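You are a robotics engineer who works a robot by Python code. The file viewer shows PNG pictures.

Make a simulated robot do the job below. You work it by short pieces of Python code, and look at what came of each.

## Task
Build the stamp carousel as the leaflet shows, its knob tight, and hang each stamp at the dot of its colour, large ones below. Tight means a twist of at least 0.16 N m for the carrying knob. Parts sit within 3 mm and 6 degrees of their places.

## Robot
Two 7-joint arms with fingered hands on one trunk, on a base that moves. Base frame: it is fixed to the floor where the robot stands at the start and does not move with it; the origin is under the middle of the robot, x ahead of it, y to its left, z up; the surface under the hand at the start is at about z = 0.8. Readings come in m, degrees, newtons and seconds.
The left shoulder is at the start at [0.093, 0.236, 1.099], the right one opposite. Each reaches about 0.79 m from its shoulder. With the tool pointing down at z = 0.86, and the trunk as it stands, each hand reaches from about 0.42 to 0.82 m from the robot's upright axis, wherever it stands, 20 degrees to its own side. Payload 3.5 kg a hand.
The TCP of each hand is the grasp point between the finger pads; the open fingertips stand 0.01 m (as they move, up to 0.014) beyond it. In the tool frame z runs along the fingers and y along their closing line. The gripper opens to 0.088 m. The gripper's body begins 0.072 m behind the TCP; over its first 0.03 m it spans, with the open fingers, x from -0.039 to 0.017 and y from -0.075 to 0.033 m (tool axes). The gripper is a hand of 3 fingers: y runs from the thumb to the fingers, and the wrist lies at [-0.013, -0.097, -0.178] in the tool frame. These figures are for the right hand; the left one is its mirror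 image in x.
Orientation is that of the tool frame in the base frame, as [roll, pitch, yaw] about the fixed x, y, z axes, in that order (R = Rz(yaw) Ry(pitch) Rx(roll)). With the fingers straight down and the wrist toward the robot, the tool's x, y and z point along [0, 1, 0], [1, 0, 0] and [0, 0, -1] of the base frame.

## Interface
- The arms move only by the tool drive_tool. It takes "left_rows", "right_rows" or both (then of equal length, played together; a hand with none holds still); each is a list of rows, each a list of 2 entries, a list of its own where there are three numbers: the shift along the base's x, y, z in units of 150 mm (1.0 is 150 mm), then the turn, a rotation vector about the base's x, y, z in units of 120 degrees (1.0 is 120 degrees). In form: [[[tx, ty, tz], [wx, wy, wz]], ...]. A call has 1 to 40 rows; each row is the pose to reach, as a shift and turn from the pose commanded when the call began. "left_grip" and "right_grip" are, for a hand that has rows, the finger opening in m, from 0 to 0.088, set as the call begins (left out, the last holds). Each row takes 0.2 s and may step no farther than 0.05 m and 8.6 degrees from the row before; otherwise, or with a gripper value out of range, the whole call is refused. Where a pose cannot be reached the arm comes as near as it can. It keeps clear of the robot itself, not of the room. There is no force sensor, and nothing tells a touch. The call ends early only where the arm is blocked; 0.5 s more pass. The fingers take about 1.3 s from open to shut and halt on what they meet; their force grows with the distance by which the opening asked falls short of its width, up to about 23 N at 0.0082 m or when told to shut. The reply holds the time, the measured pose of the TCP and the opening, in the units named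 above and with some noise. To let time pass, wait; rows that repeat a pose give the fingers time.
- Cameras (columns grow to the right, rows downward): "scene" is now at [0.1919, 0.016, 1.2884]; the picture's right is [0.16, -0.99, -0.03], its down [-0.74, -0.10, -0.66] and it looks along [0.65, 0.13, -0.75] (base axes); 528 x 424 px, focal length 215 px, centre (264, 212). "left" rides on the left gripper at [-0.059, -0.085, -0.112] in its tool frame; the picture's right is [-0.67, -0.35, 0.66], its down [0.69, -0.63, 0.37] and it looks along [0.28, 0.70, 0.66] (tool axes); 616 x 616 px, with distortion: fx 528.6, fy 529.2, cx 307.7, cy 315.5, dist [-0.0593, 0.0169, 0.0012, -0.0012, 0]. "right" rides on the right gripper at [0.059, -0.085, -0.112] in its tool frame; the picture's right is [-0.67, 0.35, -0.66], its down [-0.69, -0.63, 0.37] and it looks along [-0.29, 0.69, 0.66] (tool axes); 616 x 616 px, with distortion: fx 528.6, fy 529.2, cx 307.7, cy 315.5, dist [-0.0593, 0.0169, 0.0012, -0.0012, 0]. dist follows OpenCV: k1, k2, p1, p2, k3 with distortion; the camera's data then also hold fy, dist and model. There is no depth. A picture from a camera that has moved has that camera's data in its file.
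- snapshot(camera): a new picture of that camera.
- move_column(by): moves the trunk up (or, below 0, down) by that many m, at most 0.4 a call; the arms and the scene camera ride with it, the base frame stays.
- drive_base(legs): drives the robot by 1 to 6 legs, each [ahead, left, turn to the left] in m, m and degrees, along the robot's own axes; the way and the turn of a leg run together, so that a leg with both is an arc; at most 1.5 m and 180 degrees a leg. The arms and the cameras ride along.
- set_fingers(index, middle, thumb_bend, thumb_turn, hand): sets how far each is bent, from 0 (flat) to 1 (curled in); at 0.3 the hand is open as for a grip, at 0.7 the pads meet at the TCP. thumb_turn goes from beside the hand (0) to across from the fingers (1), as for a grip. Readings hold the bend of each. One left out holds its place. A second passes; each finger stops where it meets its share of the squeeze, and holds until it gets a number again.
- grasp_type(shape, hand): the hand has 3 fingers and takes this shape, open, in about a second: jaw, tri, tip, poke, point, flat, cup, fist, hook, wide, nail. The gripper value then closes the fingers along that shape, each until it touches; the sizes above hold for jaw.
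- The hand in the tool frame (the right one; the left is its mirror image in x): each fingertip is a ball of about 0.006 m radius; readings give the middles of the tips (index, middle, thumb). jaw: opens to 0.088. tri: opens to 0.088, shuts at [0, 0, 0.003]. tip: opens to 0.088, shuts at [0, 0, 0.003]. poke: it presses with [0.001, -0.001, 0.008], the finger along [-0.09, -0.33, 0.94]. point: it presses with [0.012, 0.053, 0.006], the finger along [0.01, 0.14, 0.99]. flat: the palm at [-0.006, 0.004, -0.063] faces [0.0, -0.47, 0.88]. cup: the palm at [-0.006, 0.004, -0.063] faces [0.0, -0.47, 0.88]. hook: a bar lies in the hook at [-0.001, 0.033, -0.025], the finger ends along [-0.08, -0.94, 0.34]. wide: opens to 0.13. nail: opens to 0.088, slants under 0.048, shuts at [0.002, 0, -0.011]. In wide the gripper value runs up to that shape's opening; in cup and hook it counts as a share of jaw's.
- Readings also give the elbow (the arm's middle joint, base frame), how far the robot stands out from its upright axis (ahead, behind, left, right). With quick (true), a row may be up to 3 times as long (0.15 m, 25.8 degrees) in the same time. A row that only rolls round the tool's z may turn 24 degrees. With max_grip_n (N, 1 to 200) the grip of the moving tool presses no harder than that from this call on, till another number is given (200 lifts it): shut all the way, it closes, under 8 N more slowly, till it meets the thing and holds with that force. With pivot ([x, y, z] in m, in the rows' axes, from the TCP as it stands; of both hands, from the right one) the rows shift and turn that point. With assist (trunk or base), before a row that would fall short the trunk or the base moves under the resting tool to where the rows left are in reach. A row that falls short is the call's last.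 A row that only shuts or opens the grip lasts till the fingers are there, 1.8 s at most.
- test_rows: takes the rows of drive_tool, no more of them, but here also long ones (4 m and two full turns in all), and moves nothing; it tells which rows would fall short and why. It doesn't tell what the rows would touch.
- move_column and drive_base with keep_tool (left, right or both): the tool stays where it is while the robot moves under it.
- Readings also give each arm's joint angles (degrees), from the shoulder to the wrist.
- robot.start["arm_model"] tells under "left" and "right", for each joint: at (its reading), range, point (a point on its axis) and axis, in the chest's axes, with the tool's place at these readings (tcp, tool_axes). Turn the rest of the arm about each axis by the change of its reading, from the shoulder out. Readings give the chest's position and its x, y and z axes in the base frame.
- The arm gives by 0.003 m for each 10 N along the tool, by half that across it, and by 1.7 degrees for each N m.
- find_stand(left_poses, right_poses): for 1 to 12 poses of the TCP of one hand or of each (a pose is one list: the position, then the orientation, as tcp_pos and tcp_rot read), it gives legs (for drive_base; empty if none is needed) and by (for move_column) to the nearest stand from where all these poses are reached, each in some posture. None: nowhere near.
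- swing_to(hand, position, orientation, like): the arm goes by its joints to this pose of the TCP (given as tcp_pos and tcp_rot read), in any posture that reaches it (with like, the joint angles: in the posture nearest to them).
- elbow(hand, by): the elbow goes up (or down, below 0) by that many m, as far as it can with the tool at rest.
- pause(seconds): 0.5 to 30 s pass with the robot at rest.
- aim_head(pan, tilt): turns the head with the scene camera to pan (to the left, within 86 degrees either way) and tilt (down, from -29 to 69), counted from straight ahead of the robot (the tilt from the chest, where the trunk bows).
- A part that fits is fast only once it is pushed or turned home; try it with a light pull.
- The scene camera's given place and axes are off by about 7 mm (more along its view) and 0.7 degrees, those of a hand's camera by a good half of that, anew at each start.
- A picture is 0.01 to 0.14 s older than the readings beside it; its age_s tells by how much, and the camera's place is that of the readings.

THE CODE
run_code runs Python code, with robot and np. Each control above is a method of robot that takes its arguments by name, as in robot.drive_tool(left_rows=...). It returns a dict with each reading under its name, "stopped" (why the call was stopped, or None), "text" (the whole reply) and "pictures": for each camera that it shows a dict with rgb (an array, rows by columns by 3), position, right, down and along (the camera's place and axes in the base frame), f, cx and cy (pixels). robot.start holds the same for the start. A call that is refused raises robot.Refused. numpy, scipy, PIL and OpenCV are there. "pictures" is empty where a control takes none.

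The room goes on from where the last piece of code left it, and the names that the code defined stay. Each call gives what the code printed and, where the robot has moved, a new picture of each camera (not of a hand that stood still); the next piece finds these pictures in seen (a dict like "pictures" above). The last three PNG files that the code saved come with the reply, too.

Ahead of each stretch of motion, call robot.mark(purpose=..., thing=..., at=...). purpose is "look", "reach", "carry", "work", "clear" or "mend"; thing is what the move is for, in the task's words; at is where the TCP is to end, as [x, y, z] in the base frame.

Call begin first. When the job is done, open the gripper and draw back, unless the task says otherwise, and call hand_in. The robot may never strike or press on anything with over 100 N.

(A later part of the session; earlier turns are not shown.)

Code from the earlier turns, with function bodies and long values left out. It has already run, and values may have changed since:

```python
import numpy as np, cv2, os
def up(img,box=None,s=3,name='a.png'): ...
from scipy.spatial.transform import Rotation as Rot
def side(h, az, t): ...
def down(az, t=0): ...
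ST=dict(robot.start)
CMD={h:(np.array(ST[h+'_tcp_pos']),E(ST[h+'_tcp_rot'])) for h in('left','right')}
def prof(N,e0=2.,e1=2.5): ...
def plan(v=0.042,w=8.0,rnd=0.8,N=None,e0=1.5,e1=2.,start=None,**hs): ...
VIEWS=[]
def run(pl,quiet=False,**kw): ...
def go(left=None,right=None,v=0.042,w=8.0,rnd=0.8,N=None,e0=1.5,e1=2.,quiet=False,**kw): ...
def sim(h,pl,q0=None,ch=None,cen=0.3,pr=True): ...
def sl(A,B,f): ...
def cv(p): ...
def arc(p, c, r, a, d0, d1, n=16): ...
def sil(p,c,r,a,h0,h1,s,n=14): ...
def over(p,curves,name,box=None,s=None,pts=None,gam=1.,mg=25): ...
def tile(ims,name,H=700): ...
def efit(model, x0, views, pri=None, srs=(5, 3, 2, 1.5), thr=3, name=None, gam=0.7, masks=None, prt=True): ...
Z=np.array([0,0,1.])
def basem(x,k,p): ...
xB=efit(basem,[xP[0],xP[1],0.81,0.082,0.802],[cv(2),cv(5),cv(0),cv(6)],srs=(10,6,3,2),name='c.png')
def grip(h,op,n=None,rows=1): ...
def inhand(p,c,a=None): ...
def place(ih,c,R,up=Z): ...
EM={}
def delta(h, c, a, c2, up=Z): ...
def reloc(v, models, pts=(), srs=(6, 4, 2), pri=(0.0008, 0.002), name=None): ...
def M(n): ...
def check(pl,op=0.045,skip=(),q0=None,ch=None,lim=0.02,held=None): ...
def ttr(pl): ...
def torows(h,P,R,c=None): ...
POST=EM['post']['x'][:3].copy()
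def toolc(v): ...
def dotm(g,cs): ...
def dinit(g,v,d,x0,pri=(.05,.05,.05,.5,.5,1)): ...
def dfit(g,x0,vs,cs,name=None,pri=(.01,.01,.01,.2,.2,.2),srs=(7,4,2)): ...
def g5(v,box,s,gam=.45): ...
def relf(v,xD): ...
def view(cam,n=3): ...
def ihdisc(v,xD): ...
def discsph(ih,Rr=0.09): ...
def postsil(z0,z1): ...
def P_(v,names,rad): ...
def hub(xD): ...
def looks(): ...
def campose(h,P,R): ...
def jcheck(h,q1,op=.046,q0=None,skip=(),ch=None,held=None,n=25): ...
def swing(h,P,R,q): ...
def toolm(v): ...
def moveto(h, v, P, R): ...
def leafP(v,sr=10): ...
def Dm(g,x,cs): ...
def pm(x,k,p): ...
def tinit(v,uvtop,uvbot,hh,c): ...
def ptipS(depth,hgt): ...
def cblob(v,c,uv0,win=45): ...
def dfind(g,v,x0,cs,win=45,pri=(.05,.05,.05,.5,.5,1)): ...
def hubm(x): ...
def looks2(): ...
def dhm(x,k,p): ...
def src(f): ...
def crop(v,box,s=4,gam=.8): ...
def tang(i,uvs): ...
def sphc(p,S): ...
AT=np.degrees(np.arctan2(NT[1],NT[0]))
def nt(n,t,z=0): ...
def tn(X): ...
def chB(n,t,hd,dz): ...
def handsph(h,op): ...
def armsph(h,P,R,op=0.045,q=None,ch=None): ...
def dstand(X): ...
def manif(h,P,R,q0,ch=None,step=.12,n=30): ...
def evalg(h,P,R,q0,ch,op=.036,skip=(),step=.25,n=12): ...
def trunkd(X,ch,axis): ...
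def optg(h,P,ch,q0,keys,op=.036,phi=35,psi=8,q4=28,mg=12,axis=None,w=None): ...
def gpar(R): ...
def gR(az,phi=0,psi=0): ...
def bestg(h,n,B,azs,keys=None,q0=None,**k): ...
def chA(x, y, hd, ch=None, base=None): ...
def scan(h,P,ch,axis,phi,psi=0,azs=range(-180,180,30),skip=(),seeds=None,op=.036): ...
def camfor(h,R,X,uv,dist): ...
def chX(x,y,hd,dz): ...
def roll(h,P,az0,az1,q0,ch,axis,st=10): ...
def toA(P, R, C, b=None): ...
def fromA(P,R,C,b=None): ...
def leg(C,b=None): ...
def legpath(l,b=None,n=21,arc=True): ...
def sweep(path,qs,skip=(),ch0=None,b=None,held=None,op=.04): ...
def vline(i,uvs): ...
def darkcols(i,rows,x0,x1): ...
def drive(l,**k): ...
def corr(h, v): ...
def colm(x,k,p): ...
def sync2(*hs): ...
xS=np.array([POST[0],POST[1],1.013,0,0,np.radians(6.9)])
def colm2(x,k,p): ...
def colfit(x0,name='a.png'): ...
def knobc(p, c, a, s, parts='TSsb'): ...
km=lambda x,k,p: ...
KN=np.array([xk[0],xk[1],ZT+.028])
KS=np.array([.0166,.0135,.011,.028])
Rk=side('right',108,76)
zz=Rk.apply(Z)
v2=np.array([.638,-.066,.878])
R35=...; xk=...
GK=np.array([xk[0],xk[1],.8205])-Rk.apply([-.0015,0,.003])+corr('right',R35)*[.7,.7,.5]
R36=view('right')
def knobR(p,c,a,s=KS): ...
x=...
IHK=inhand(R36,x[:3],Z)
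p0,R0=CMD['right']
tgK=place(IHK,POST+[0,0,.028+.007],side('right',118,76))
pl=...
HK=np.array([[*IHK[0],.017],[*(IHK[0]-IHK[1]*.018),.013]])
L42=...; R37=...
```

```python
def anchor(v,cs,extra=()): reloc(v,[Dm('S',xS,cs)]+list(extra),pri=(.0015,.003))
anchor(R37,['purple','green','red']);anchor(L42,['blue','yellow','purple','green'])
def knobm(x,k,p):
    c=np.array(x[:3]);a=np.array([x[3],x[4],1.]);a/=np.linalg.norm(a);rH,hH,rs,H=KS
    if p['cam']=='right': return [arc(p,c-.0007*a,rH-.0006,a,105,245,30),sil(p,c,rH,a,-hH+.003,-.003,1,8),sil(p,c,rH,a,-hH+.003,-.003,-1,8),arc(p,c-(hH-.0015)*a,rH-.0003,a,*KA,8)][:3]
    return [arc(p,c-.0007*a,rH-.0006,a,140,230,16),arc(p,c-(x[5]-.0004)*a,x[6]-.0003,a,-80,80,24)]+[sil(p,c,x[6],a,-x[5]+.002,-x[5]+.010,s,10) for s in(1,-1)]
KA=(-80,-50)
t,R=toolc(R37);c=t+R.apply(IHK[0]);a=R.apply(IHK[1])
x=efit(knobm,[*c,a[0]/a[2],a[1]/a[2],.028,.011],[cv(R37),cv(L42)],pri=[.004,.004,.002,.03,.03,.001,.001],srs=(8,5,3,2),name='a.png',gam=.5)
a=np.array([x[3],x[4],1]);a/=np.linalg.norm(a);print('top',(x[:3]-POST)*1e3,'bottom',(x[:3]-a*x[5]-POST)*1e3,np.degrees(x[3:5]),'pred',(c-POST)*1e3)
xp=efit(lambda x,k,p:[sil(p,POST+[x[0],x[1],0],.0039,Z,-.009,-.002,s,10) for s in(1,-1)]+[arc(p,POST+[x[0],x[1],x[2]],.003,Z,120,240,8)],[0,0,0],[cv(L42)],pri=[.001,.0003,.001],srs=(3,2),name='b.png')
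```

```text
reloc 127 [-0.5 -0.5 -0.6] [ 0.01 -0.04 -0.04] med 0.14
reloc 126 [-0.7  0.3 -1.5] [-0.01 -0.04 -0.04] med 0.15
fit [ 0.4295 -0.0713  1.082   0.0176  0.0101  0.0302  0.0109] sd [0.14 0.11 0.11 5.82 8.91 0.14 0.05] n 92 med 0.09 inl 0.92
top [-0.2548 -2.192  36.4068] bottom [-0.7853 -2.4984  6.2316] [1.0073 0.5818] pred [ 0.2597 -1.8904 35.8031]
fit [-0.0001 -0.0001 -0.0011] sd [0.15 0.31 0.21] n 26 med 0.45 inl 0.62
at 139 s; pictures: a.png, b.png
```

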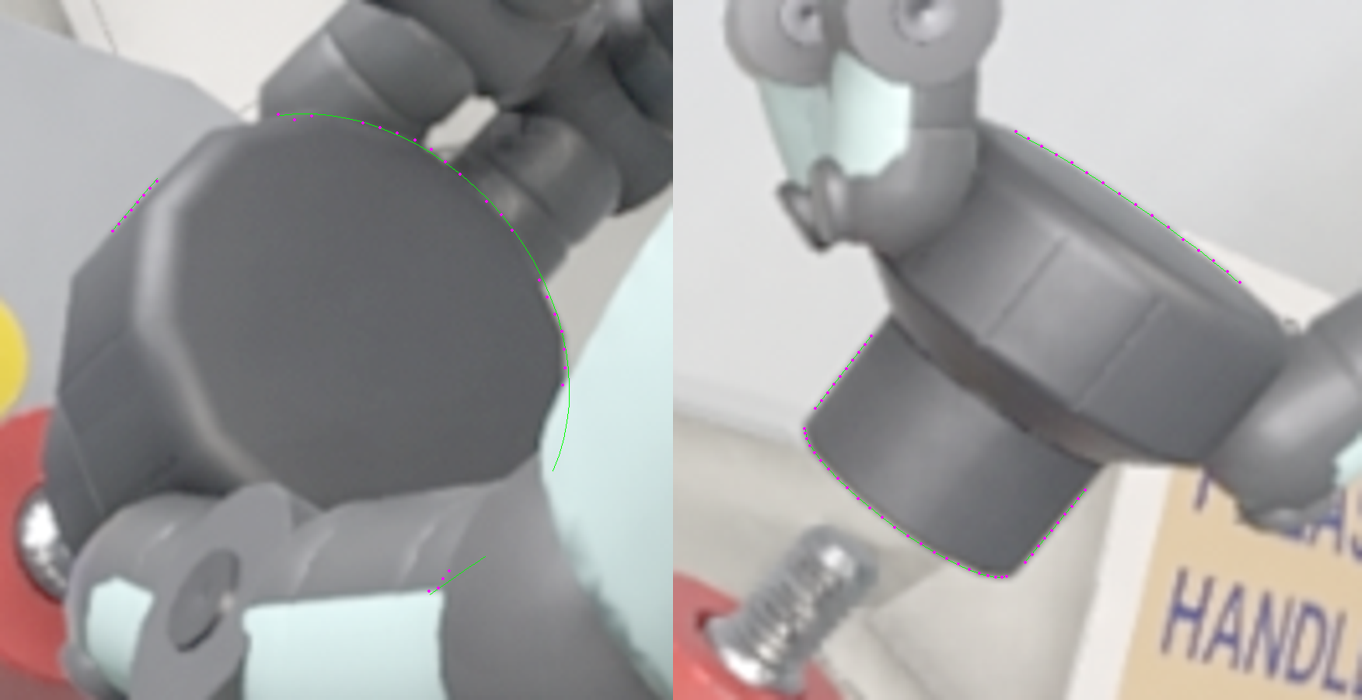

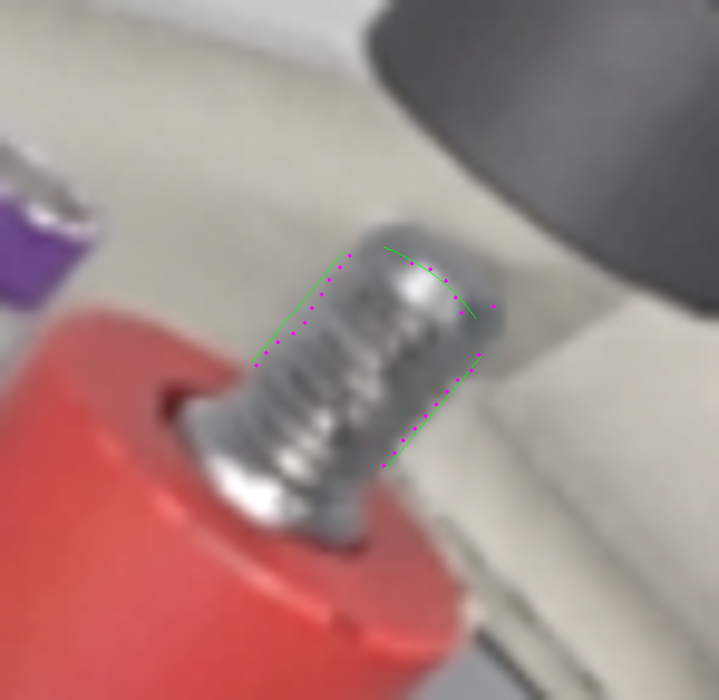

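```python
KS[3]=.030
bot=x[:3]-a*.03
t1=delta('right',bot,a,POST+[0,-.0002,.003]);t2=(t1[0]-[0,0,.006],t1[1],.5)
go(right=[t1,t2],v=.004,rnd=.3)
def kfit(x0,name='a.png',cr=('purple','green','red'),cl=('blue','yellow','purple','green'),use='RL'):
    vs=[]
    if 'R' in use: Rv=view('right');anchor(Rv,list(cr));vs.append(Rv)
    if 'L' in use: Lv=view('left');anchor(Lv,list(cl));vs.append(Lv)
    x=efit(knobm,[*x0,.030,.0109],[cv(v) for v in vs],pri=[.003,.003 if 'R' in use else .0003,.003,.03,.03 if 'R' in use else .003,.0002,.0001],srs=(8,5,3,2),name=name,gam=.5)
    a=np.array([x[3],x[4],1]);a/=np.linalg.norm(a);print('top',((x[:3]-POST)*1e3).round(2),'bottom',((x[:3]-a*x[5]-POST)*1e3).round(2),np.degrees(x[3:5]).round(1));return x,a,vs
x,a,vs=kfit([*(POST+[0,0,.028]),0,0])
```

```text
6 rows
right [ 0.4304 -0.0666  1.0677] [179.6, -14.3, 118.1] open 0.0256 err mm [ 1.5 -0.3 -0.4] deg [-0.1   0.34  0.  ] q [90.7, 82.6, -71.5, 129.9, -116.8, 61.3, -135.2] elb [0.2691, -0.4313, 1.2526]
t 140.8 chest [-0.0172, 0.0119, 1.1697] [ 0.982  0.145 -0.12 ] base [-0.0245, 0.0086, 8.2]
  (moving: right 1 of 3 alike)
reloc 128 [-0.2 -0.4 -0.4] [-0.   -0.01 -0.  ] med 0.13
reloc 129 [-0.7  0.2 -1.5] [-0.01 -0.03 -0.04] med 0.17
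fit [ 0.4297 -0.0689  1.0725 -0.006   0.0234  0.0302  0.0109] sd [0.16 0.12 0.1  6.14 9.47 0.13 0.04] n 94 med 0.10 inl 0.88
top [-0.12  0.18 26.92] bottom [ 0.06 -0.52 -3.23] [-0.3  1.3]
at 141 s; pictures: scene, right, a.png
```

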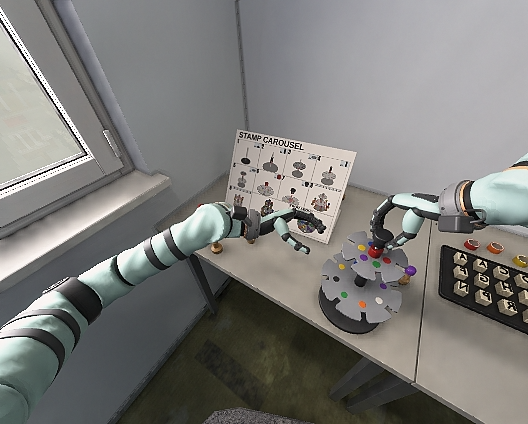

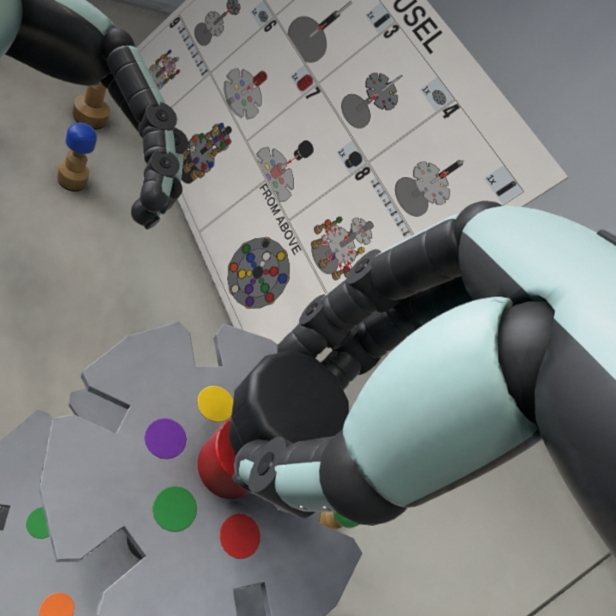

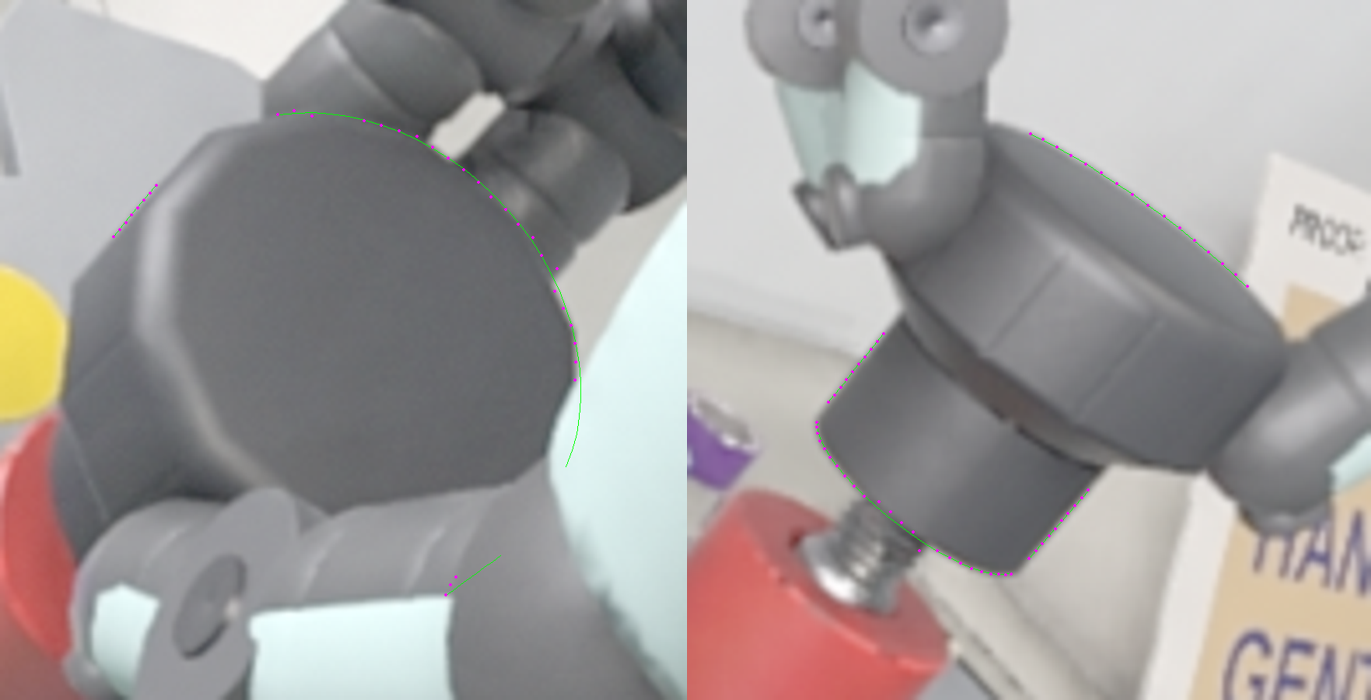

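```python
p0,R0=CMD['right']
go(right=[(p0+[0,.0002,-.004],R0)],v=.002)
x,a,vs=kfit([*(POST+[0,0,.0235]),0,0]);print(ST['right_fingertips'])
```

```text
4 rows
right [ 0.43   -0.0666  1.0648] [179.6, -14.3, 118.1] open 0.0256 err mm [ 1.1 -0.5  0.7] deg [-0.1   0.34  0.  ] q [90.3, 82.3, -71.7, 130.0, -117.5, 61.1, -134.7] elb [0.2695, -0.432, 1.251]
t 141.9 chest [-0.0182, 0.0105, 1.169] [ 0.982  0.145 -0.119] base [-0.0245, 0.0086, 8.2]
  (moving: right 1 of 3 alike)
reloc 130 [-0.9  0.2 -2.1] [-0.04 -0.06 -0.04] med 0.16
reloc 131 [-0.6 -0.2 -0.9] [ 0.02 -0.02 -0.02] med 0.14
fit [ 0.4297 -0.0695  1.0691 -0.0089  0.0244  0.0301  0.0109] sd [ 0.17  0.13  0.11  6.79 10.32  0.13  0.04] n 88 med 0.12 inl 0.84
top [-0.12 -0.37 23.49] bottom [ 0.15 -1.11 -6.66] [-0.5  1.4]
[[0.005, 0.0183, 0.0032], [-0.0097, 0.0186, 0.003], [-0.0007, -0.0202, 0.002]]
at 142 s; pictures: scene, right, a.png
```

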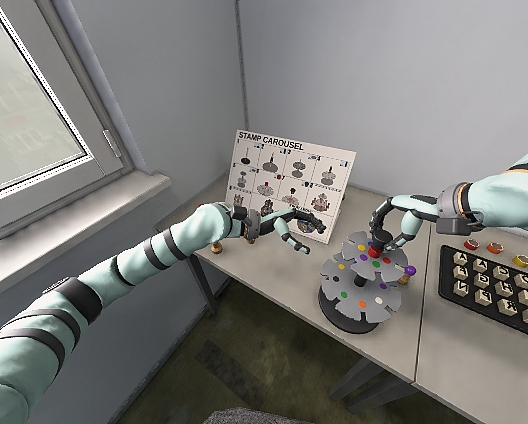

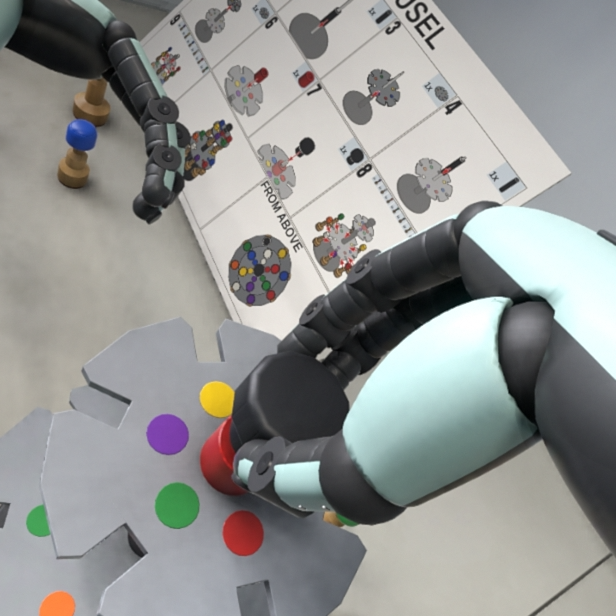

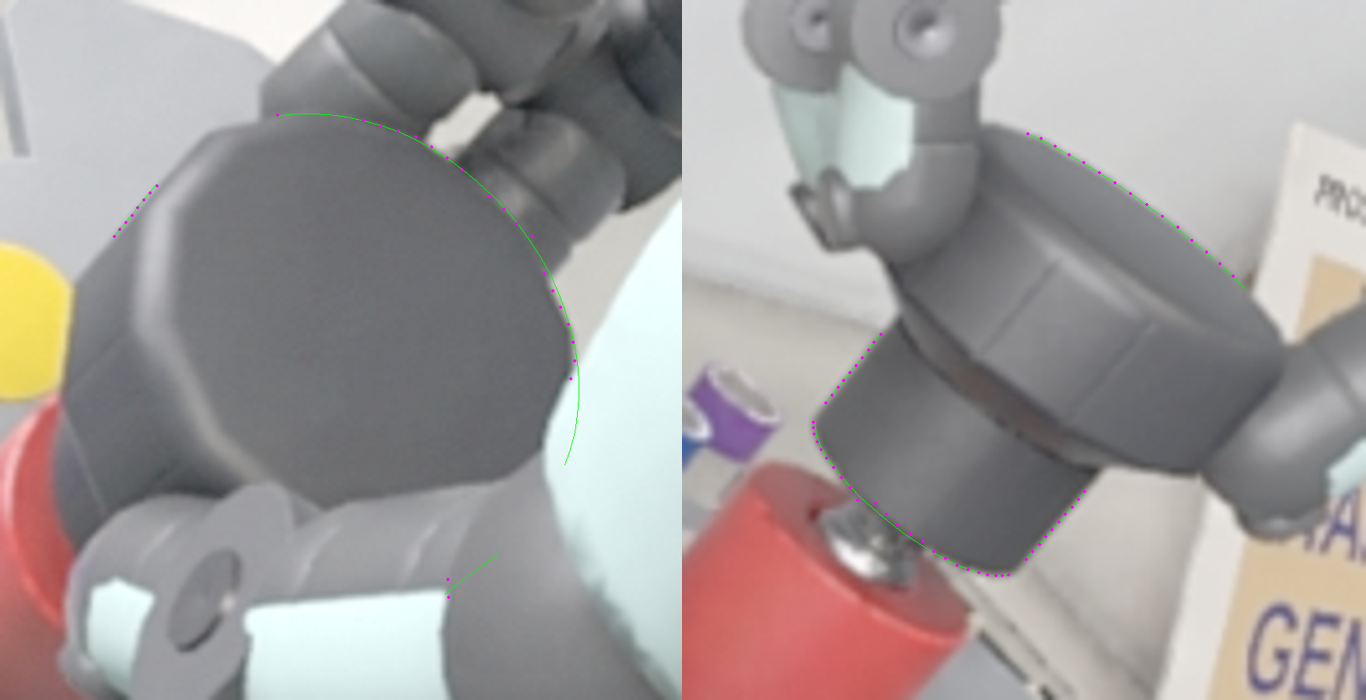

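```python
p0,R0=CMD['right']
go(right=[(p0+[0,.0004,-.0025],R0)],N=2)
x,a,vs=kfit([*(POST+[0,0,.022]),0,0]);print(ST['right_fingertips'],[ST[k] for k in ST if 'allow' in k])
```

```text
2 rows
right [ 0.429  -0.0668  1.0641] [179.5, -14.3, 118.2] open 0.0255 err mm [ 0.1 -1.1  2.5] deg [-0.05  0.25  0.08] q [90.2, 82.3, -71.7, 130.0, -117.7, 61.0, -134.6] elb [0.2691, -0.4309, 1.2506]
t 142.4 chest [-0.0185, 0.0103, 1.1691] [ 0.982  0.145 -0.119] base [-0.0245, 0.0085, 8.2]
  (moving: right 1 of 3 alike)
reloc 132 [ 0.3  0.9 -1.5] [-0.06 -0.01 -0.06] med 0.14
  (moving: left 1 of 3 alike)
reloc 133 [-0.6 -0.3 -0.7] [ 0.02 -0.02 -0.03] med 0.14
fit [ 0.4297 -0.0694  1.0691 -0.0097  0.0276  0.0302  0.0109] sd [ 0.17  0.13  0.11  6.71 10.18  0.13  0.04] n 87 med 0.09 inl 0.90
top [-0.09 -0.35 23.44] bottom [ 0.2  -1.19 -6.71] [-0.6  1.6]
[[0.005, 0.0183, 0.0032], [-0.0097, 0.0186, 0.003], [-0.0007, -0.0202, 0.002]] [[90.0, -120.0], [350.0, -20.0]]
at 142 s; pictures: scene, a.png
```

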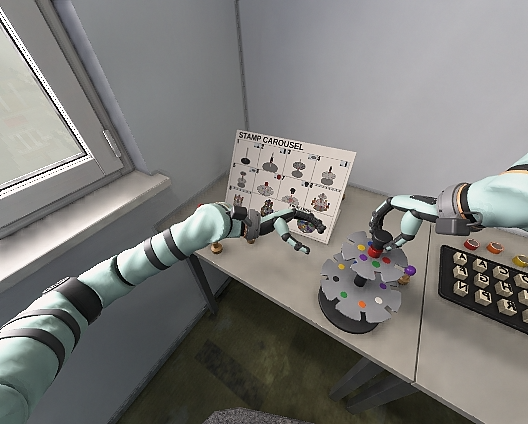

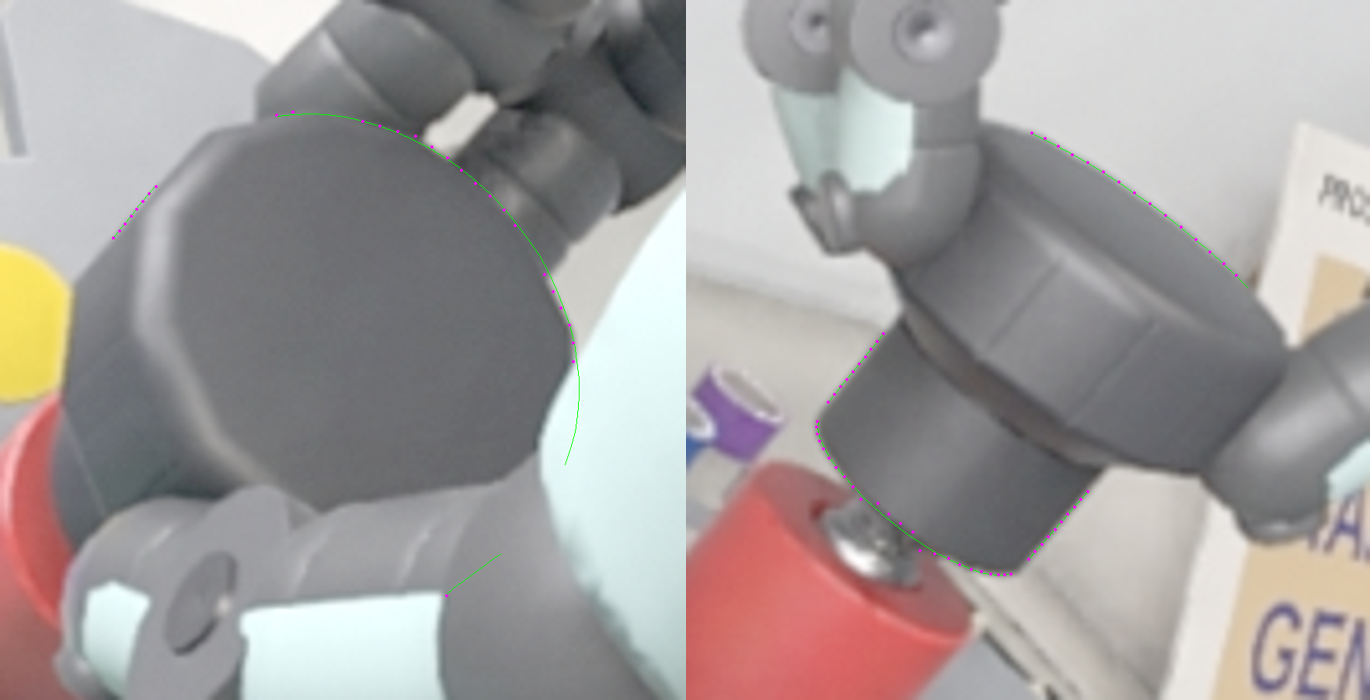

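```python
def turnpl(h,piv,ang,dz,step=8.3,e0=1.5,e1=1.5,shift=(0,0,0)):
    p0,R0=CMD[h];n=int(np.ceil(abs(ang)/step+(e0+e1)/2))
    while True:
        f=np.array(prof(n,e0,e1))
        if np.diff(np.r_[0,f]).max()*abs(ang)<=step: break
        n+=1
    Rs=Rot.from_rotvec(np.outer(f*np.radians(ang),Z));P=np.array(piv)+Rs.apply(p0-np.array(piv))+np.outer(f,[0,0,dz])+np.outer(np.minimum(1,f*4),shift)
    return {h:(P,Rs*R0)}
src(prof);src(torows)
t,R=toolc(vs[0]);ih=R.inv().apply(x[:3]-.007*a-t);print(ih)
ihA=(ih+np.array([-.0024,.0001,.003]))/2
piv=CMD['right'][0]+CMD['right'][1].apply(ihA);print(piv-POST)
pl=turnpl('right',piv,-330,-.001);check(pl,op=.028,skip=('post','knob','collar'),lim=.03);sim('right',pl,cen=0);ttr(pl)
```

```text
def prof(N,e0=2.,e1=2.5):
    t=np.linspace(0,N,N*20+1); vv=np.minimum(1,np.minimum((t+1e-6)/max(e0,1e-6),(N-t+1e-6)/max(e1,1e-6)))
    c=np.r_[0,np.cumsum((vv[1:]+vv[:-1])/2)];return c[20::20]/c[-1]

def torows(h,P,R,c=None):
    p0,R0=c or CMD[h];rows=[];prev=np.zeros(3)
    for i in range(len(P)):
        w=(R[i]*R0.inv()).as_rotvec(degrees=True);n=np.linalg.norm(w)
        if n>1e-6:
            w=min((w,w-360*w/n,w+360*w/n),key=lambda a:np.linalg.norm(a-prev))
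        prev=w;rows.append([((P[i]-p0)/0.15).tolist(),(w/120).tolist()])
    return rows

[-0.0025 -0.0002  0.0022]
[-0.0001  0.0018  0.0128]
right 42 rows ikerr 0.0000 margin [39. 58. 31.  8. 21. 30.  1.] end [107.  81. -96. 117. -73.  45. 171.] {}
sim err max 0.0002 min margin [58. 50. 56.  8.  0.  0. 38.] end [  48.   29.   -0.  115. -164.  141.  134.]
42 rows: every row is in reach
at 142 s; pictures: scene
```

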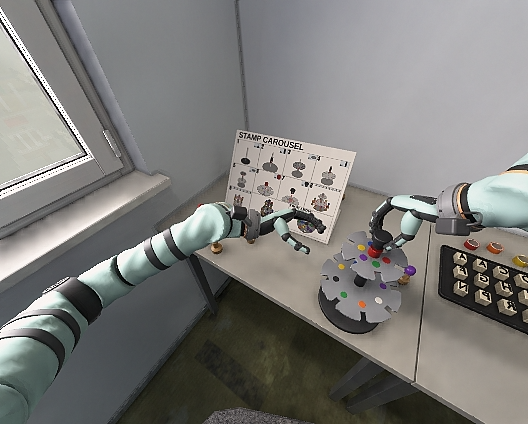

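```python
robot.mark(purpose='work',thing='knob',at=[float(a) for a in CMD['right'][0]])
pl=turnpl('right',piv,-120,0.0,shift=(0,0,.0007));run(pl)
x,a,vs=kfit([*(POST+[0,0,.0228]),0,0],use='L');print(ST['right_fingertips'],[ST[k] for k in ST if 'allow' in k])
```

```text
16 rows
right [ 0.4313 -0.069   1.0632] [179.3, -14.2, -1.5] open 0.0269 err mm [-0.1 -1.7  0.9] deg [0.05 0.02 0.33] q [118.9, 45.0, -96.7, 108.8, -133.0, 140.2, -48.4] elb [0.3447, -0.2424, 1.3184]
t 145.8 chest [-0.0169, 0.0119, 1.1659] [ 0.982  0.145 -0.122] base [-0.0245, 0.0086, 8.2]
reloc 134 [ 0.8 -0.1 -0.7] [-0.01  0.01 -0.07] med 0.14
fit [ 0.4297 -0.0691  1.0694  0.0004  0.0002  0.0307  0.0109] sd [ 0.28  0.3   0.16 10.96  3.    0.18  0.05] n 57 med 0.11 inl 0.79
top [-0.11  0.   23.75] bottom [-0.12 -0.   -6.94] [0. 0.]
[[0.0059, 0.0199, 0.0041], [-0.0093, 0.0202, 0.0033], [0.0012, -0.0187, 0.0009]] [[90.0, -120.0], [220.0, -160.0]]
at 146 s; pictures: scene, right, a.png
```

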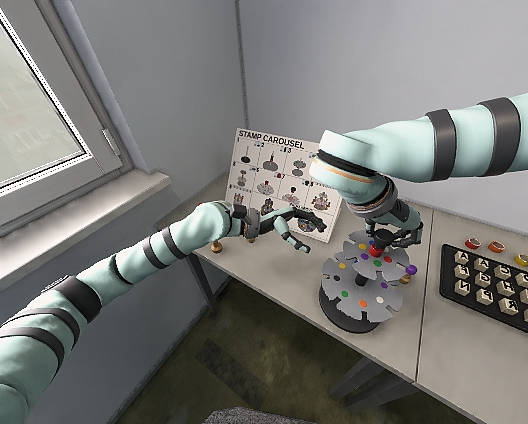

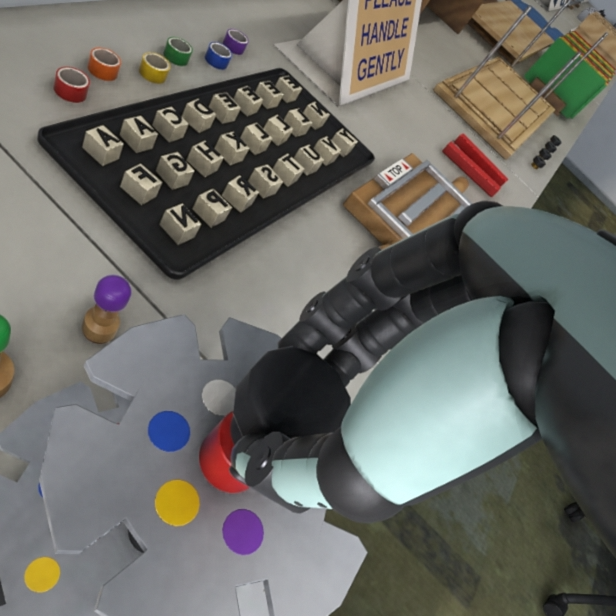

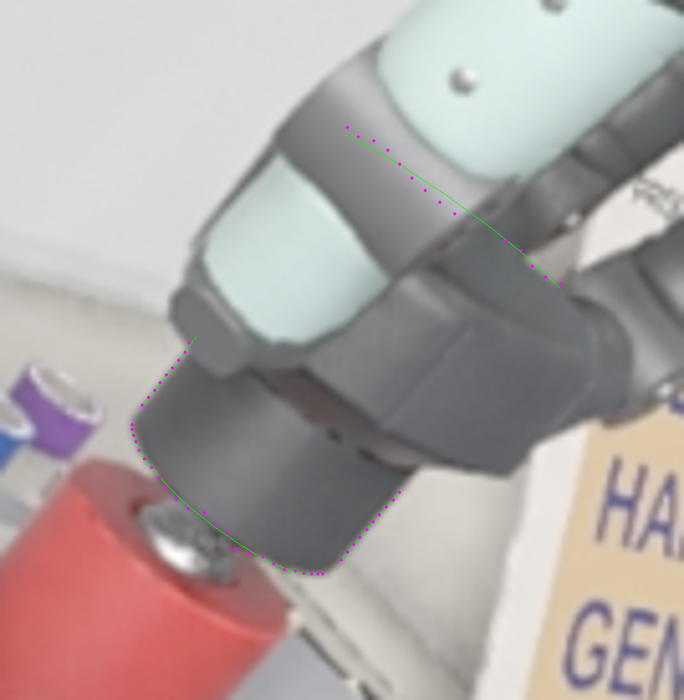

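```python
def gap(v,b0,name=None):
    m=lambda x,k,p:[arc(p,POST+[x[0],0,x[1]+.0004],.0106,Z,-75,75,24)]+[sil(p,POST+[x[0],0,x[1]],.0109,Z,.002,.008,s,10) for s in(1,-1)]
    m2=lambda x,k,p:[arc(p,POST+[x[0],0,x[1]+.0004],.0117,Z,-75,75,24)]+[sil(p,POST+[x[0],0,x[1]],.012,Z,.002,.017,s,10) for s in(1,-1)]
    a=efit(m,[0,b0],[cv(v)],pri=[.002,.002],srs=(4,3,2),prt=False,name=name,gam=.6);b=efit(m2,[0,-.0326],[cv(v)],pri=[.002,.002],srs=(4,3,2),prt=False)
    print('knob bottom %.2f (x %.2f) collar bottom %.2f (x %.2f) gap %.2f'%(a[1]*1e3,a[0]*1e3,b[1]*1e3,b[0]*1e3,(a[1]-b[1]-.02)*1e3));return a[1]
gap(VIEWS[133],-.0067);gap(VIEWS[134],-.007)
pl=turnpl('right',piv+[0,0,.0007],-200,-.0007)
if ttr(pl):
    run(pl);Lv=view('left');anchor(Lv,['blue','yellow','purple','green']);b=gap(Lv,-.0076,'a.png');print(ST['right_fingertips'],[ST[k] for k in ST if 'allow' in k])
```

```text
knob bottom -6.50 (x -0.11) collar bottom -32.84 (x 0.32) gap 6.35
knob bottom -6.92 (x -0.13) collar bottom -32.88 (x 0.29) gap 5.95
26 rows: every row is in reach
26 rows
right [ 0.4282 -0.0675  1.0646] [179.5, -14.5, 158.2] open 0.0256 err mm [ 0.1 -0.9  3. ] deg [-0.13  0.35  0.08] q [69.4, 71.3, -45.4, 112.7, -93.0, 76.5, 158.0] elb [0.2925, -0.419, 1.172]
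t 151.2 chest [-0.0169, 0.0114, 1.1668] [ 0.982  0.145 -0.122] base [-0.0245, 0.0086, 8.2]
  (moving: left 2 of 3 alike)
reloc 135 [ 0.6  0.7 -1.2] [-0.05  0.02 -0.04] med 0.17
knob bottom -7.62 (x -0.13) collar bottom -32.86 (x 0.35) gap 5.24
[[0.006, 0.0168, 0.0031], [-0.0098, 0.0184, 0.0026], [-0.0015, -0.021, 0.0027]] [[90.0, -120.0], [10.0, -340.0]]
at 151 s; pictures: scene, right, a.png
```

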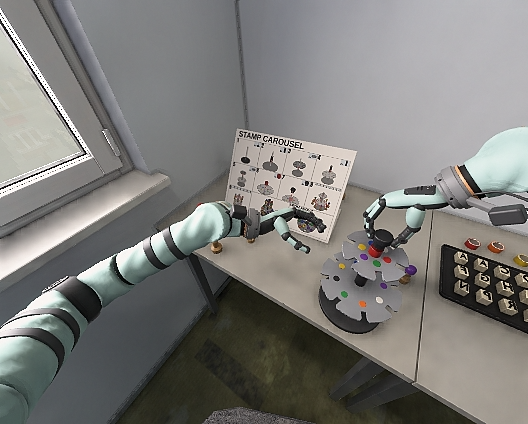

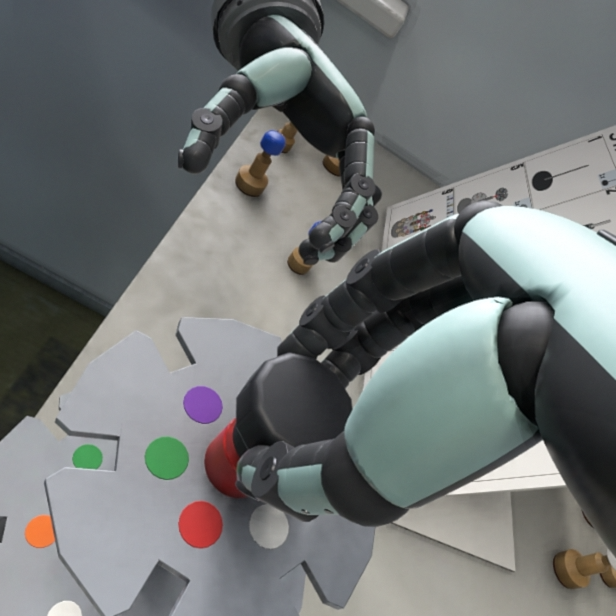

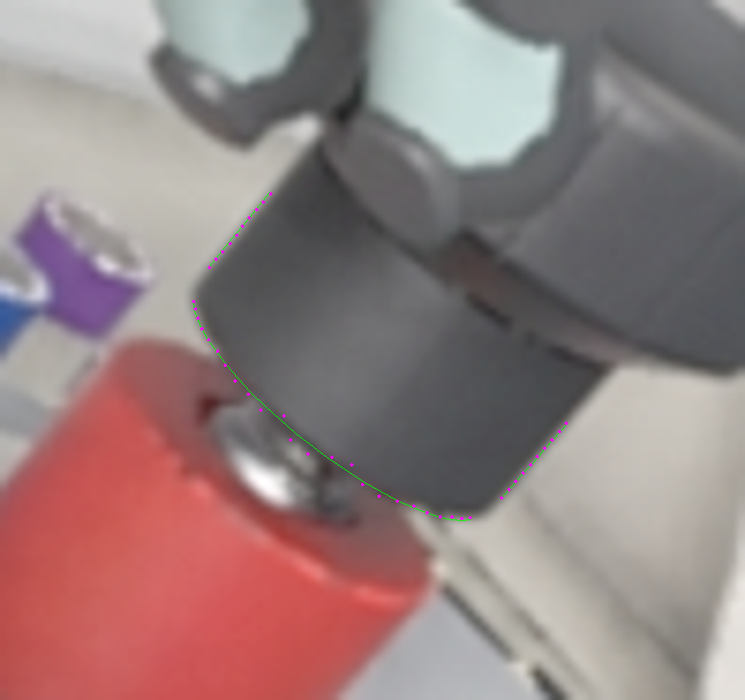

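```python
ihV=np.array([-.0024,.0001,.003])
def kpose(az,b,off=(0,0,0)):
    R=down(az);return POST+[0,0,b+.030-.007]+np.array(off)-R.apply(ihV),R
def rollpl(h,az0,az1,b0,b1,off,step,e0=1.5,e1=1.5):
    n=2
    while True:
        f=np.array(prof(n,e0,e1))
        if np.diff(np.r_[0,f]).max()*abs(az1-az0)<=step: break
        n+=1
    ps=[kpose(az0+(az1-az0)*k,b0+(b1-b0)*k,off) for k in f];return {h:(np.array([p for p,R in ps]),Rot.concatenate([R for p,R in ps]))}
def cat(*pls): return {h:(np.concatenate([p[h][0] for p in pls]),Rot.concatenate([p[h][1] for p in pls])) for h in pls[0]}
# offset of my book-keeping pose from the true one, from the readings and camera fits of the last moves
errs=np.array([[1.5,-.3,-.4],[1.1,-.5,.7],[.1,-1.1,0],[-.1,-1.7,0],[.1,-.9,0]])*1e-3
OFF=np.array([0.0,0.0015,0.0])
azn=gpar(CMD['right'][1])[0]+AT-360;print(azn)
print('allowed',robot.test_rows(right_rows=[[[0,0,0],[0,0,0]]])['text'][:80])
grip('right',.045,12)
pa=plan(right=[kpose(azn+18,b,OFF)],e0=1,e1=.01,w=8.3)
pb=rollpl('right',azn+18,33,b,b,OFF,23,e0=2)
pl=cat(pa,pb);check(pl,op=.045,skip=('post','knob','collar'),lim=.03)
if ttr(pl):
    run(pl);Rv=view('right');anchor(Rv,['purple','green','red']);print('tcp off',((toolc(Rv)[0]-kpose(33,b)[0])*1e3).round(1),[ST[k] for k in ST if 'allow' in k])
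```

```text
-291.99940834541513
allowed every row is in reach
right fingertips at the last pose, as now bent (base frame
t 152.5 opening 0.044 [[0.0045, 0.0282, 0.0041], [-0.0105, 0.0283, 0.004], [-0.0001, -0.0286, 0.0029]] None
right 20 rows ikerr 0.0000 margin [38. 63. 33. 12. 33. 29. 17.] end [ 118.   77. -100.  131. -121.   60. -133.] {}
20 rows: every row is in reach
20 rows
right [ 0.4272 -0.0662  1.0643] [179.9, 0.0, 123.1] open 0.0446 err mm [-1.2 -0.6  0.3] deg [ 0.05 -0.08  0.1 ] q [117.9, 78.1, -99.9, 131.7, -121.3, 60.1, -133.3] elb [0.2738, -0.3989, 1.3164]
t 157.0 chest [-0.0166, 0.012, 1.1673] [ 0.982  0.145 -0.122] base [-0.0245, 0.0086, 8.2]
reloc 136 [-0.4  1.  -1.2] [-0.03 -0.06 -0.13] med 0.14
tcp off [-0.8  0.  -0.1] [[90.0, -120.0], [330.0, -20.0]]
at 157 s; pictures: scene, right
```

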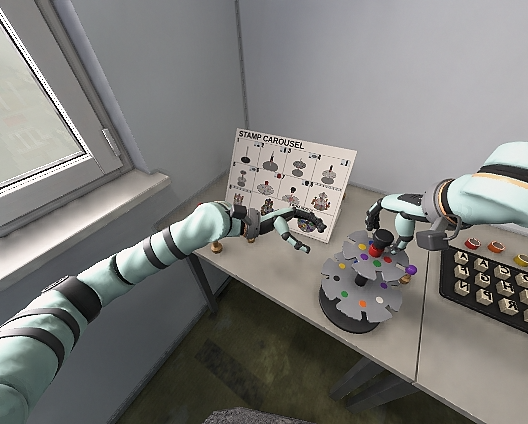

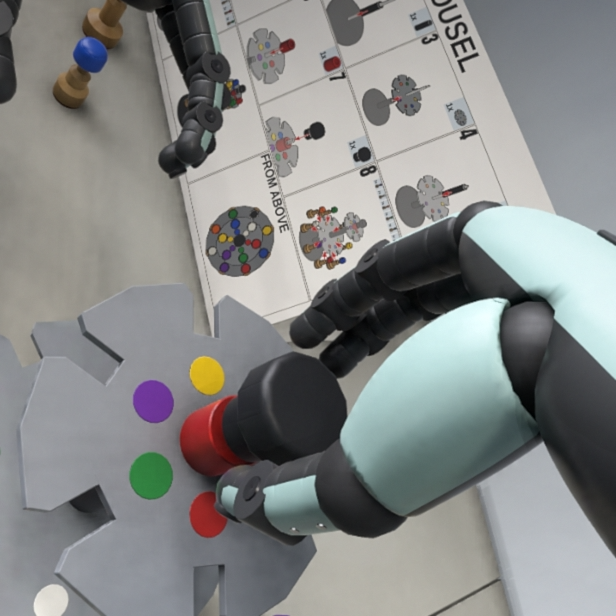

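```python
OFF=np.array([.0004,.0013,0.])
def stroke(b,az1=-290,n=12,step=17):
    az0=33;grip('right',0.0,n);b1=b-.00125*(az0-az1)/360
    run(rollpl('right',az0,az1,b,b1,OFF,step,e0=2,e1=2));return b1
def lcheck(b,name='a.png'):
    Lv=view('left');Lv['e']=L42['e'];xx=dfit('S',xS,[Lv],[['blue','yellow','purple','green']],pri=(.002,.002,.002,.004,.004,.1));xS[5]=xx[5]
    anchor(Lv,['blue','yellow','purple','green']);print(ST['right_fingertips']);return gap(Lv,b,name)
b1=stroke(b);print(b1);b=lcheck(b1)
```

```text
t 158.5 opening 0.0271 [[0.0045, 0.0181, 0.0036], [-0.0101, 0.0198, 0.0032], [0.0003, -0.0215, 0.0015]] None
21 rows
right [ 0.4268 -0.0668  1.0644] [-179.7, -0.3, 160.0] open 0.0253 err mm [-1.1  0.3  1.5] deg [-0.18  0.38  0.  ] q [70.1, 71.2, -44.4, 120.1, -107.3, 77.8, 161.0] elb [0.2959, -0.4197, 1.18]
t 163.0 chest [-0.0196, 0.0114, 1.1716] [ 0.982  0.145 -0.118] base [-0.0245, 0.0086, 8.2]
-0.008738788071610232
fit [ 0.4292 -0.0691  1.014   0.0002 -0.0014  0.1255] sd [0.16 0.56 0.24 2.52 2.29 4.25] n 80 med 0.15 inl 1.00
  disc [ 0.4292 -0.0691  1.014 ] tilt [ 0.01 -0.08] yaw 7.2
reloc 137 [-1.4  0.5 -0.5] [-0.04 -0.05 -0.05] med 0.13
[[0.0052, 0.0159, 0.0034], [-0.01, 0.0183, 0.0039], [0.0003, -0.0215, 0.0015]]
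knob bottom -8.59 (x -0.10) collar bottom -32.83 (x 0.30) gap 4.24
at 163 s; pictures: scene, right, a.png
```

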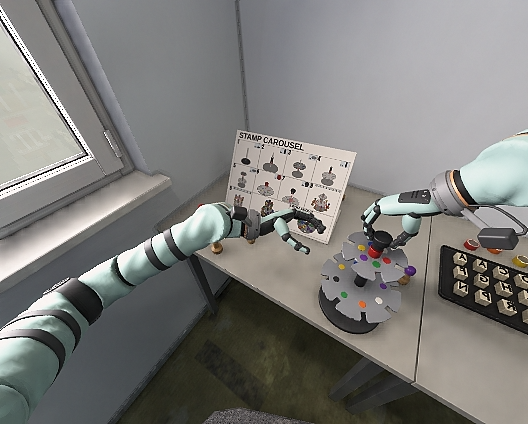

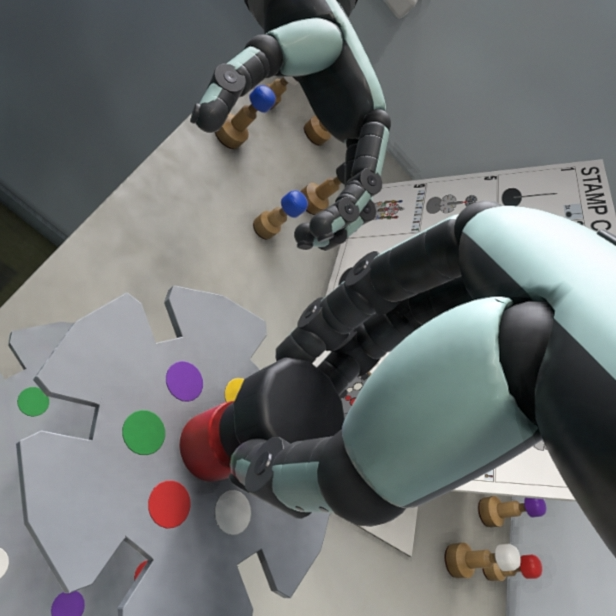

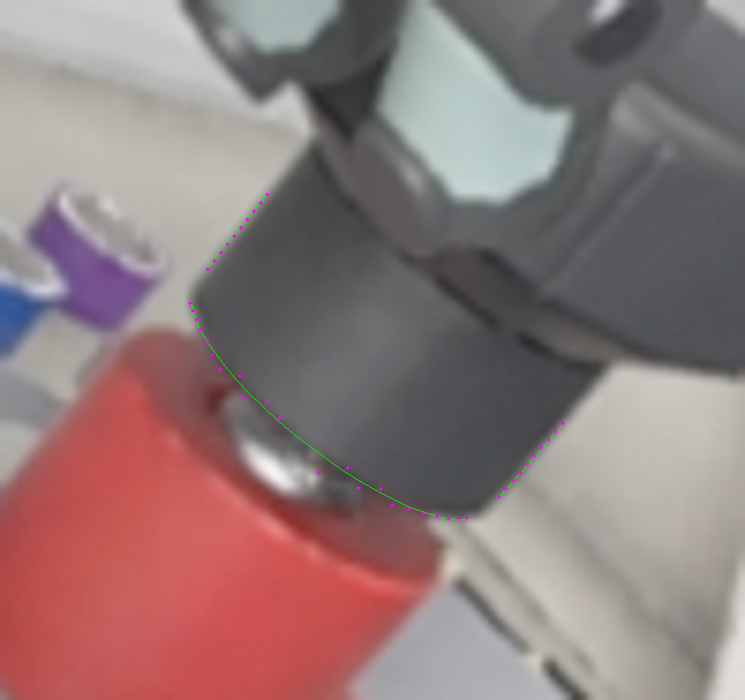

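```python
def back(b,extra=None):
    grip('right',.045);az=gpar(CMD['right'][1])[0]+AT
    az=az-360 if az>40 else az
    pl=rollpl('right',az,33,b,b,OFF,23,e0=1.5)
    if extra: pl.update(plan(left=extra,N=len(pl['right'][0])))
    run(pl)
back(b);b1=stroke(b);b=lcheck(b1)
if abs(b-b1)<.0004 and abs(np.degrees(xS[5])-7.3)<2:
    back(b);b1=stroke(b);b=lcheck(b1,'b.png')
```

```text
t 164.3 opening 0.0442 [[0.0049, 0.0282, 0.0035], [-0.0108, 0.0269, 0.0039], [-0.0003, -0.0297, 0.0021]] None
16 rows
right [ 0.4296 -0.0657  1.0633] [180.0, -0.2, 123.1] open 0.0446 err mm [0.8 0.1 0.3] deg [0.17 0.11 0.1 ] q [116.9, 77.9, -99.1, 131.5, -121.7, 60.3, -133.3] elb [0.2769, -0.3998, 1.3155]
t 168.1 chest [-0.0177, 0.0118, 1.1678] [ 0.982  0.145 -0.121] base [-0.0245, 0.0086, 8.2]
t 170.1 opening 0.0253 [[0.0057, 0.0168, 0.0028], [-0.0096, 0.0182, 0.0041], [0.0002, -0.0216, 0.0027]] None
21 rows
right [ 0.4274 -0.0665  1.0626] [179.9, -0.3, 160.0] open 0.0238 err mm [-0.5  0.6  0.7] deg [ 0.2   0.25 -0.  ] q [68.5, 70.7, -41.8, 120.6, -108.3, 79.2, 160.7] elb [0.2956, -0.419, 1.1699]
t 174.8 chest [-0.0165, 0.0129, 1.1664] [ 0.982  0.145 -0.122] base [-0.0245, 0.0086, 8.2]
  (moving: left 2 of 3 alike)
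fit [ 0.4292 -0.0692  1.0139  0.0004 -0.0015  0.1243] sd [0.17 0.57 0.25 2.57 2.28 4.29] n 80 med 0.15 inl 1.00
  disc [ 0.4292 -0.0692  1.0139] tilt [ 0.02 -0.09] yaw 7.1
reloc 138 [-1.4  0.5 -0.5] [-0.04 -0.04 -0.06] med 0.16
[[0.0048, 0.0169, 0.0032], [-0.0096, 0.0182, 0.0041], [-0.0002, -0.021, 0.0028]]
knob bottom -9.82 (x -0.08) collar bottom -32.85 (x 0.28) gap 3.03
t 176.4 opening 0.0451 [[0.0059, 0.0284, 0.0039], [-0.009, 0.029, 0.003], [-0.0001, -0.0289, 0.0031]] None
16 rows
right [ 0.4284 -0.0658  1.0607] [179.9, 0.1, 123.2] open 0.0454 err mm [-0.4  0.  -1.1] deg [-0.03 -0.14  0.2 ] q [117.0, 77.8, -99.8, 131.9, -122.6, 60.1, -132.6] elb [0.2753, -0.398, 1.315]
t 179.9 chest [-0.0175, 0.0116, 1.1683] [ 0.982  0.145 -0.121] base [-0.0245, 0.0086, 8.2]
t 181.4 opening 0.0267 [[0.0058, 0.0184, 0.003], [-0.0083, 0.0205, 0.0033], [0.0004, -0.02, 0.002]] None
21 rows
right [ 0.4277 -0.0665  1.0603] [-179.8, -0.2, 159.8] open 0.0251 err mm [-0.2  0.6 -0.4] deg [-0.12  0.26 -0.2 ] q [67.1, 69.5, -39.9, 120.7, -110.4, 81.4, 160.5] elb [0.296, -0.4157, 1.1644]
t 186.0 chest [-0.0173, 0.0119, 1.1671] [ 0.982  0.145 -0.122] base [-0.0245, 0.0086, 8.2]
fit [ 0.4293 -0.0693  1.0139  0.     -0.0017  0.1242] sd [0.16 0.56 0.24 2.57 2.33 4.3 ] n 80 med 0.14 inl 1.00
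  disc [ 0.4292 -0.0693  1.0139] tilt [ 0.  -0.1] yaw 7.1
reloc 139 [-1.4  0.5 -0.6] [-0.04 -0.05 -0.06] med 0.15
[[0.0047, 0.0164, 0.0039], [-0.0085, 0.0191, 0.0031], [0.0013, -0.0207, 0.0029]]
knob bottom -10.90 (x -0.03) collar bottom -32.82 (x 0.32) gap 1.92
at 186 s; pictures: scene, right, a.png, b.png
```

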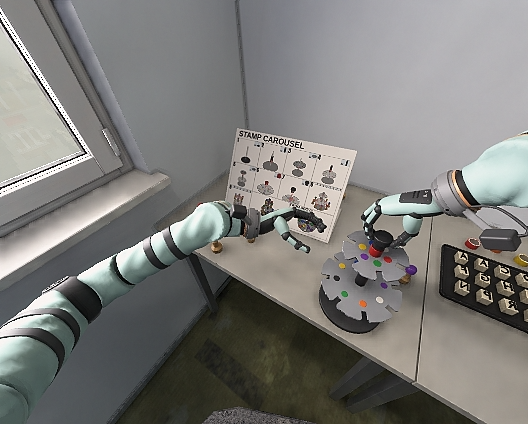

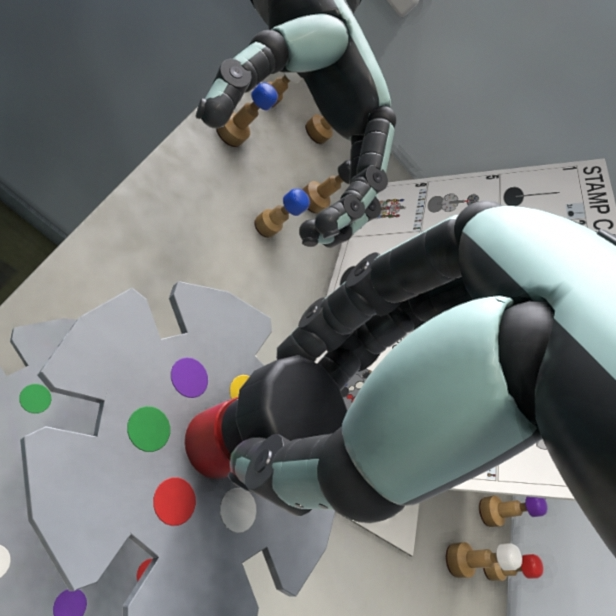

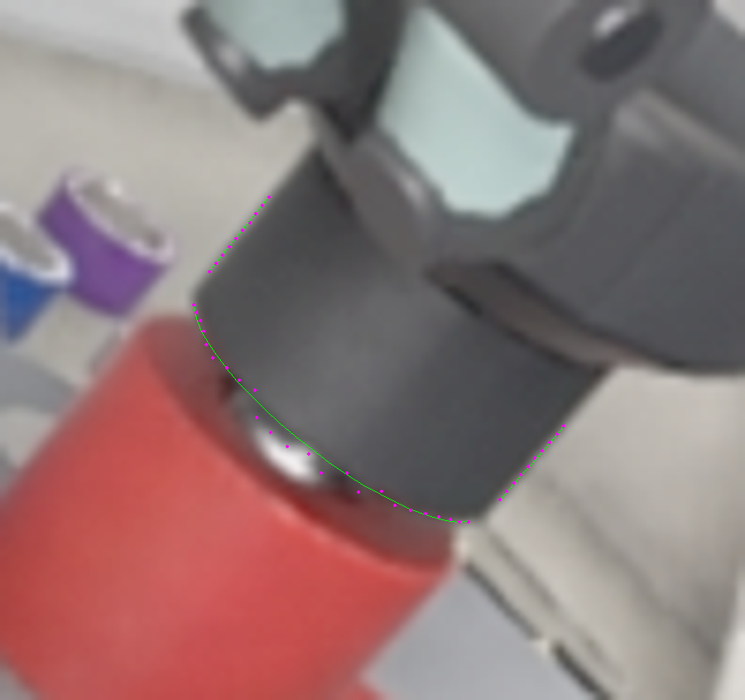

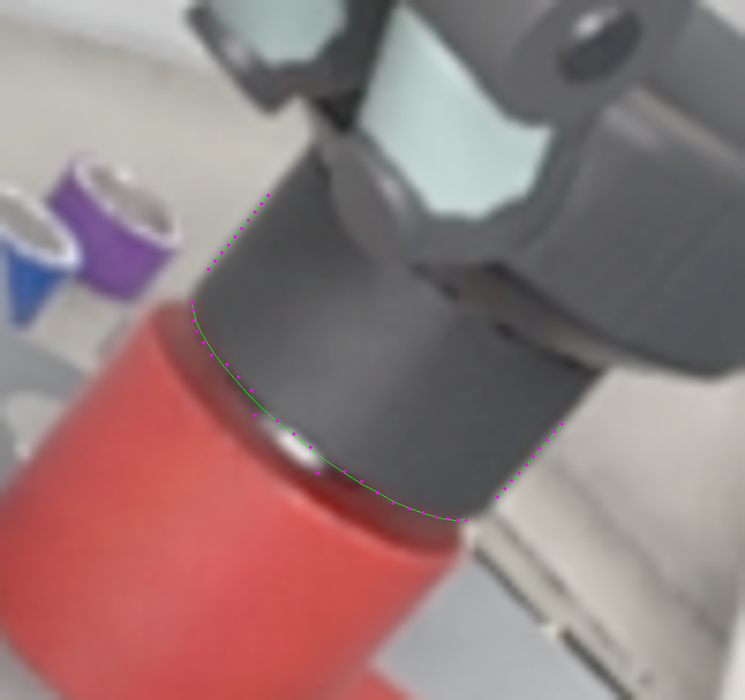

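```python
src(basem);print(xB,EM['base']['x'])
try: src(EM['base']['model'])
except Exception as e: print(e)
p=cv(VIEWS[56]);over(p,M('base')(p),'a.png',gam=.5)
```

```text
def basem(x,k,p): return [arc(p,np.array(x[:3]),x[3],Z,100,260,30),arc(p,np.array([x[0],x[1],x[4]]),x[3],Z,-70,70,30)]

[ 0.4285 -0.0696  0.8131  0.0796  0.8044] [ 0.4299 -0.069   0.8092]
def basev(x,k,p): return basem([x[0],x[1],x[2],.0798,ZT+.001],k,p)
at 186 s; pictures: a.png
```

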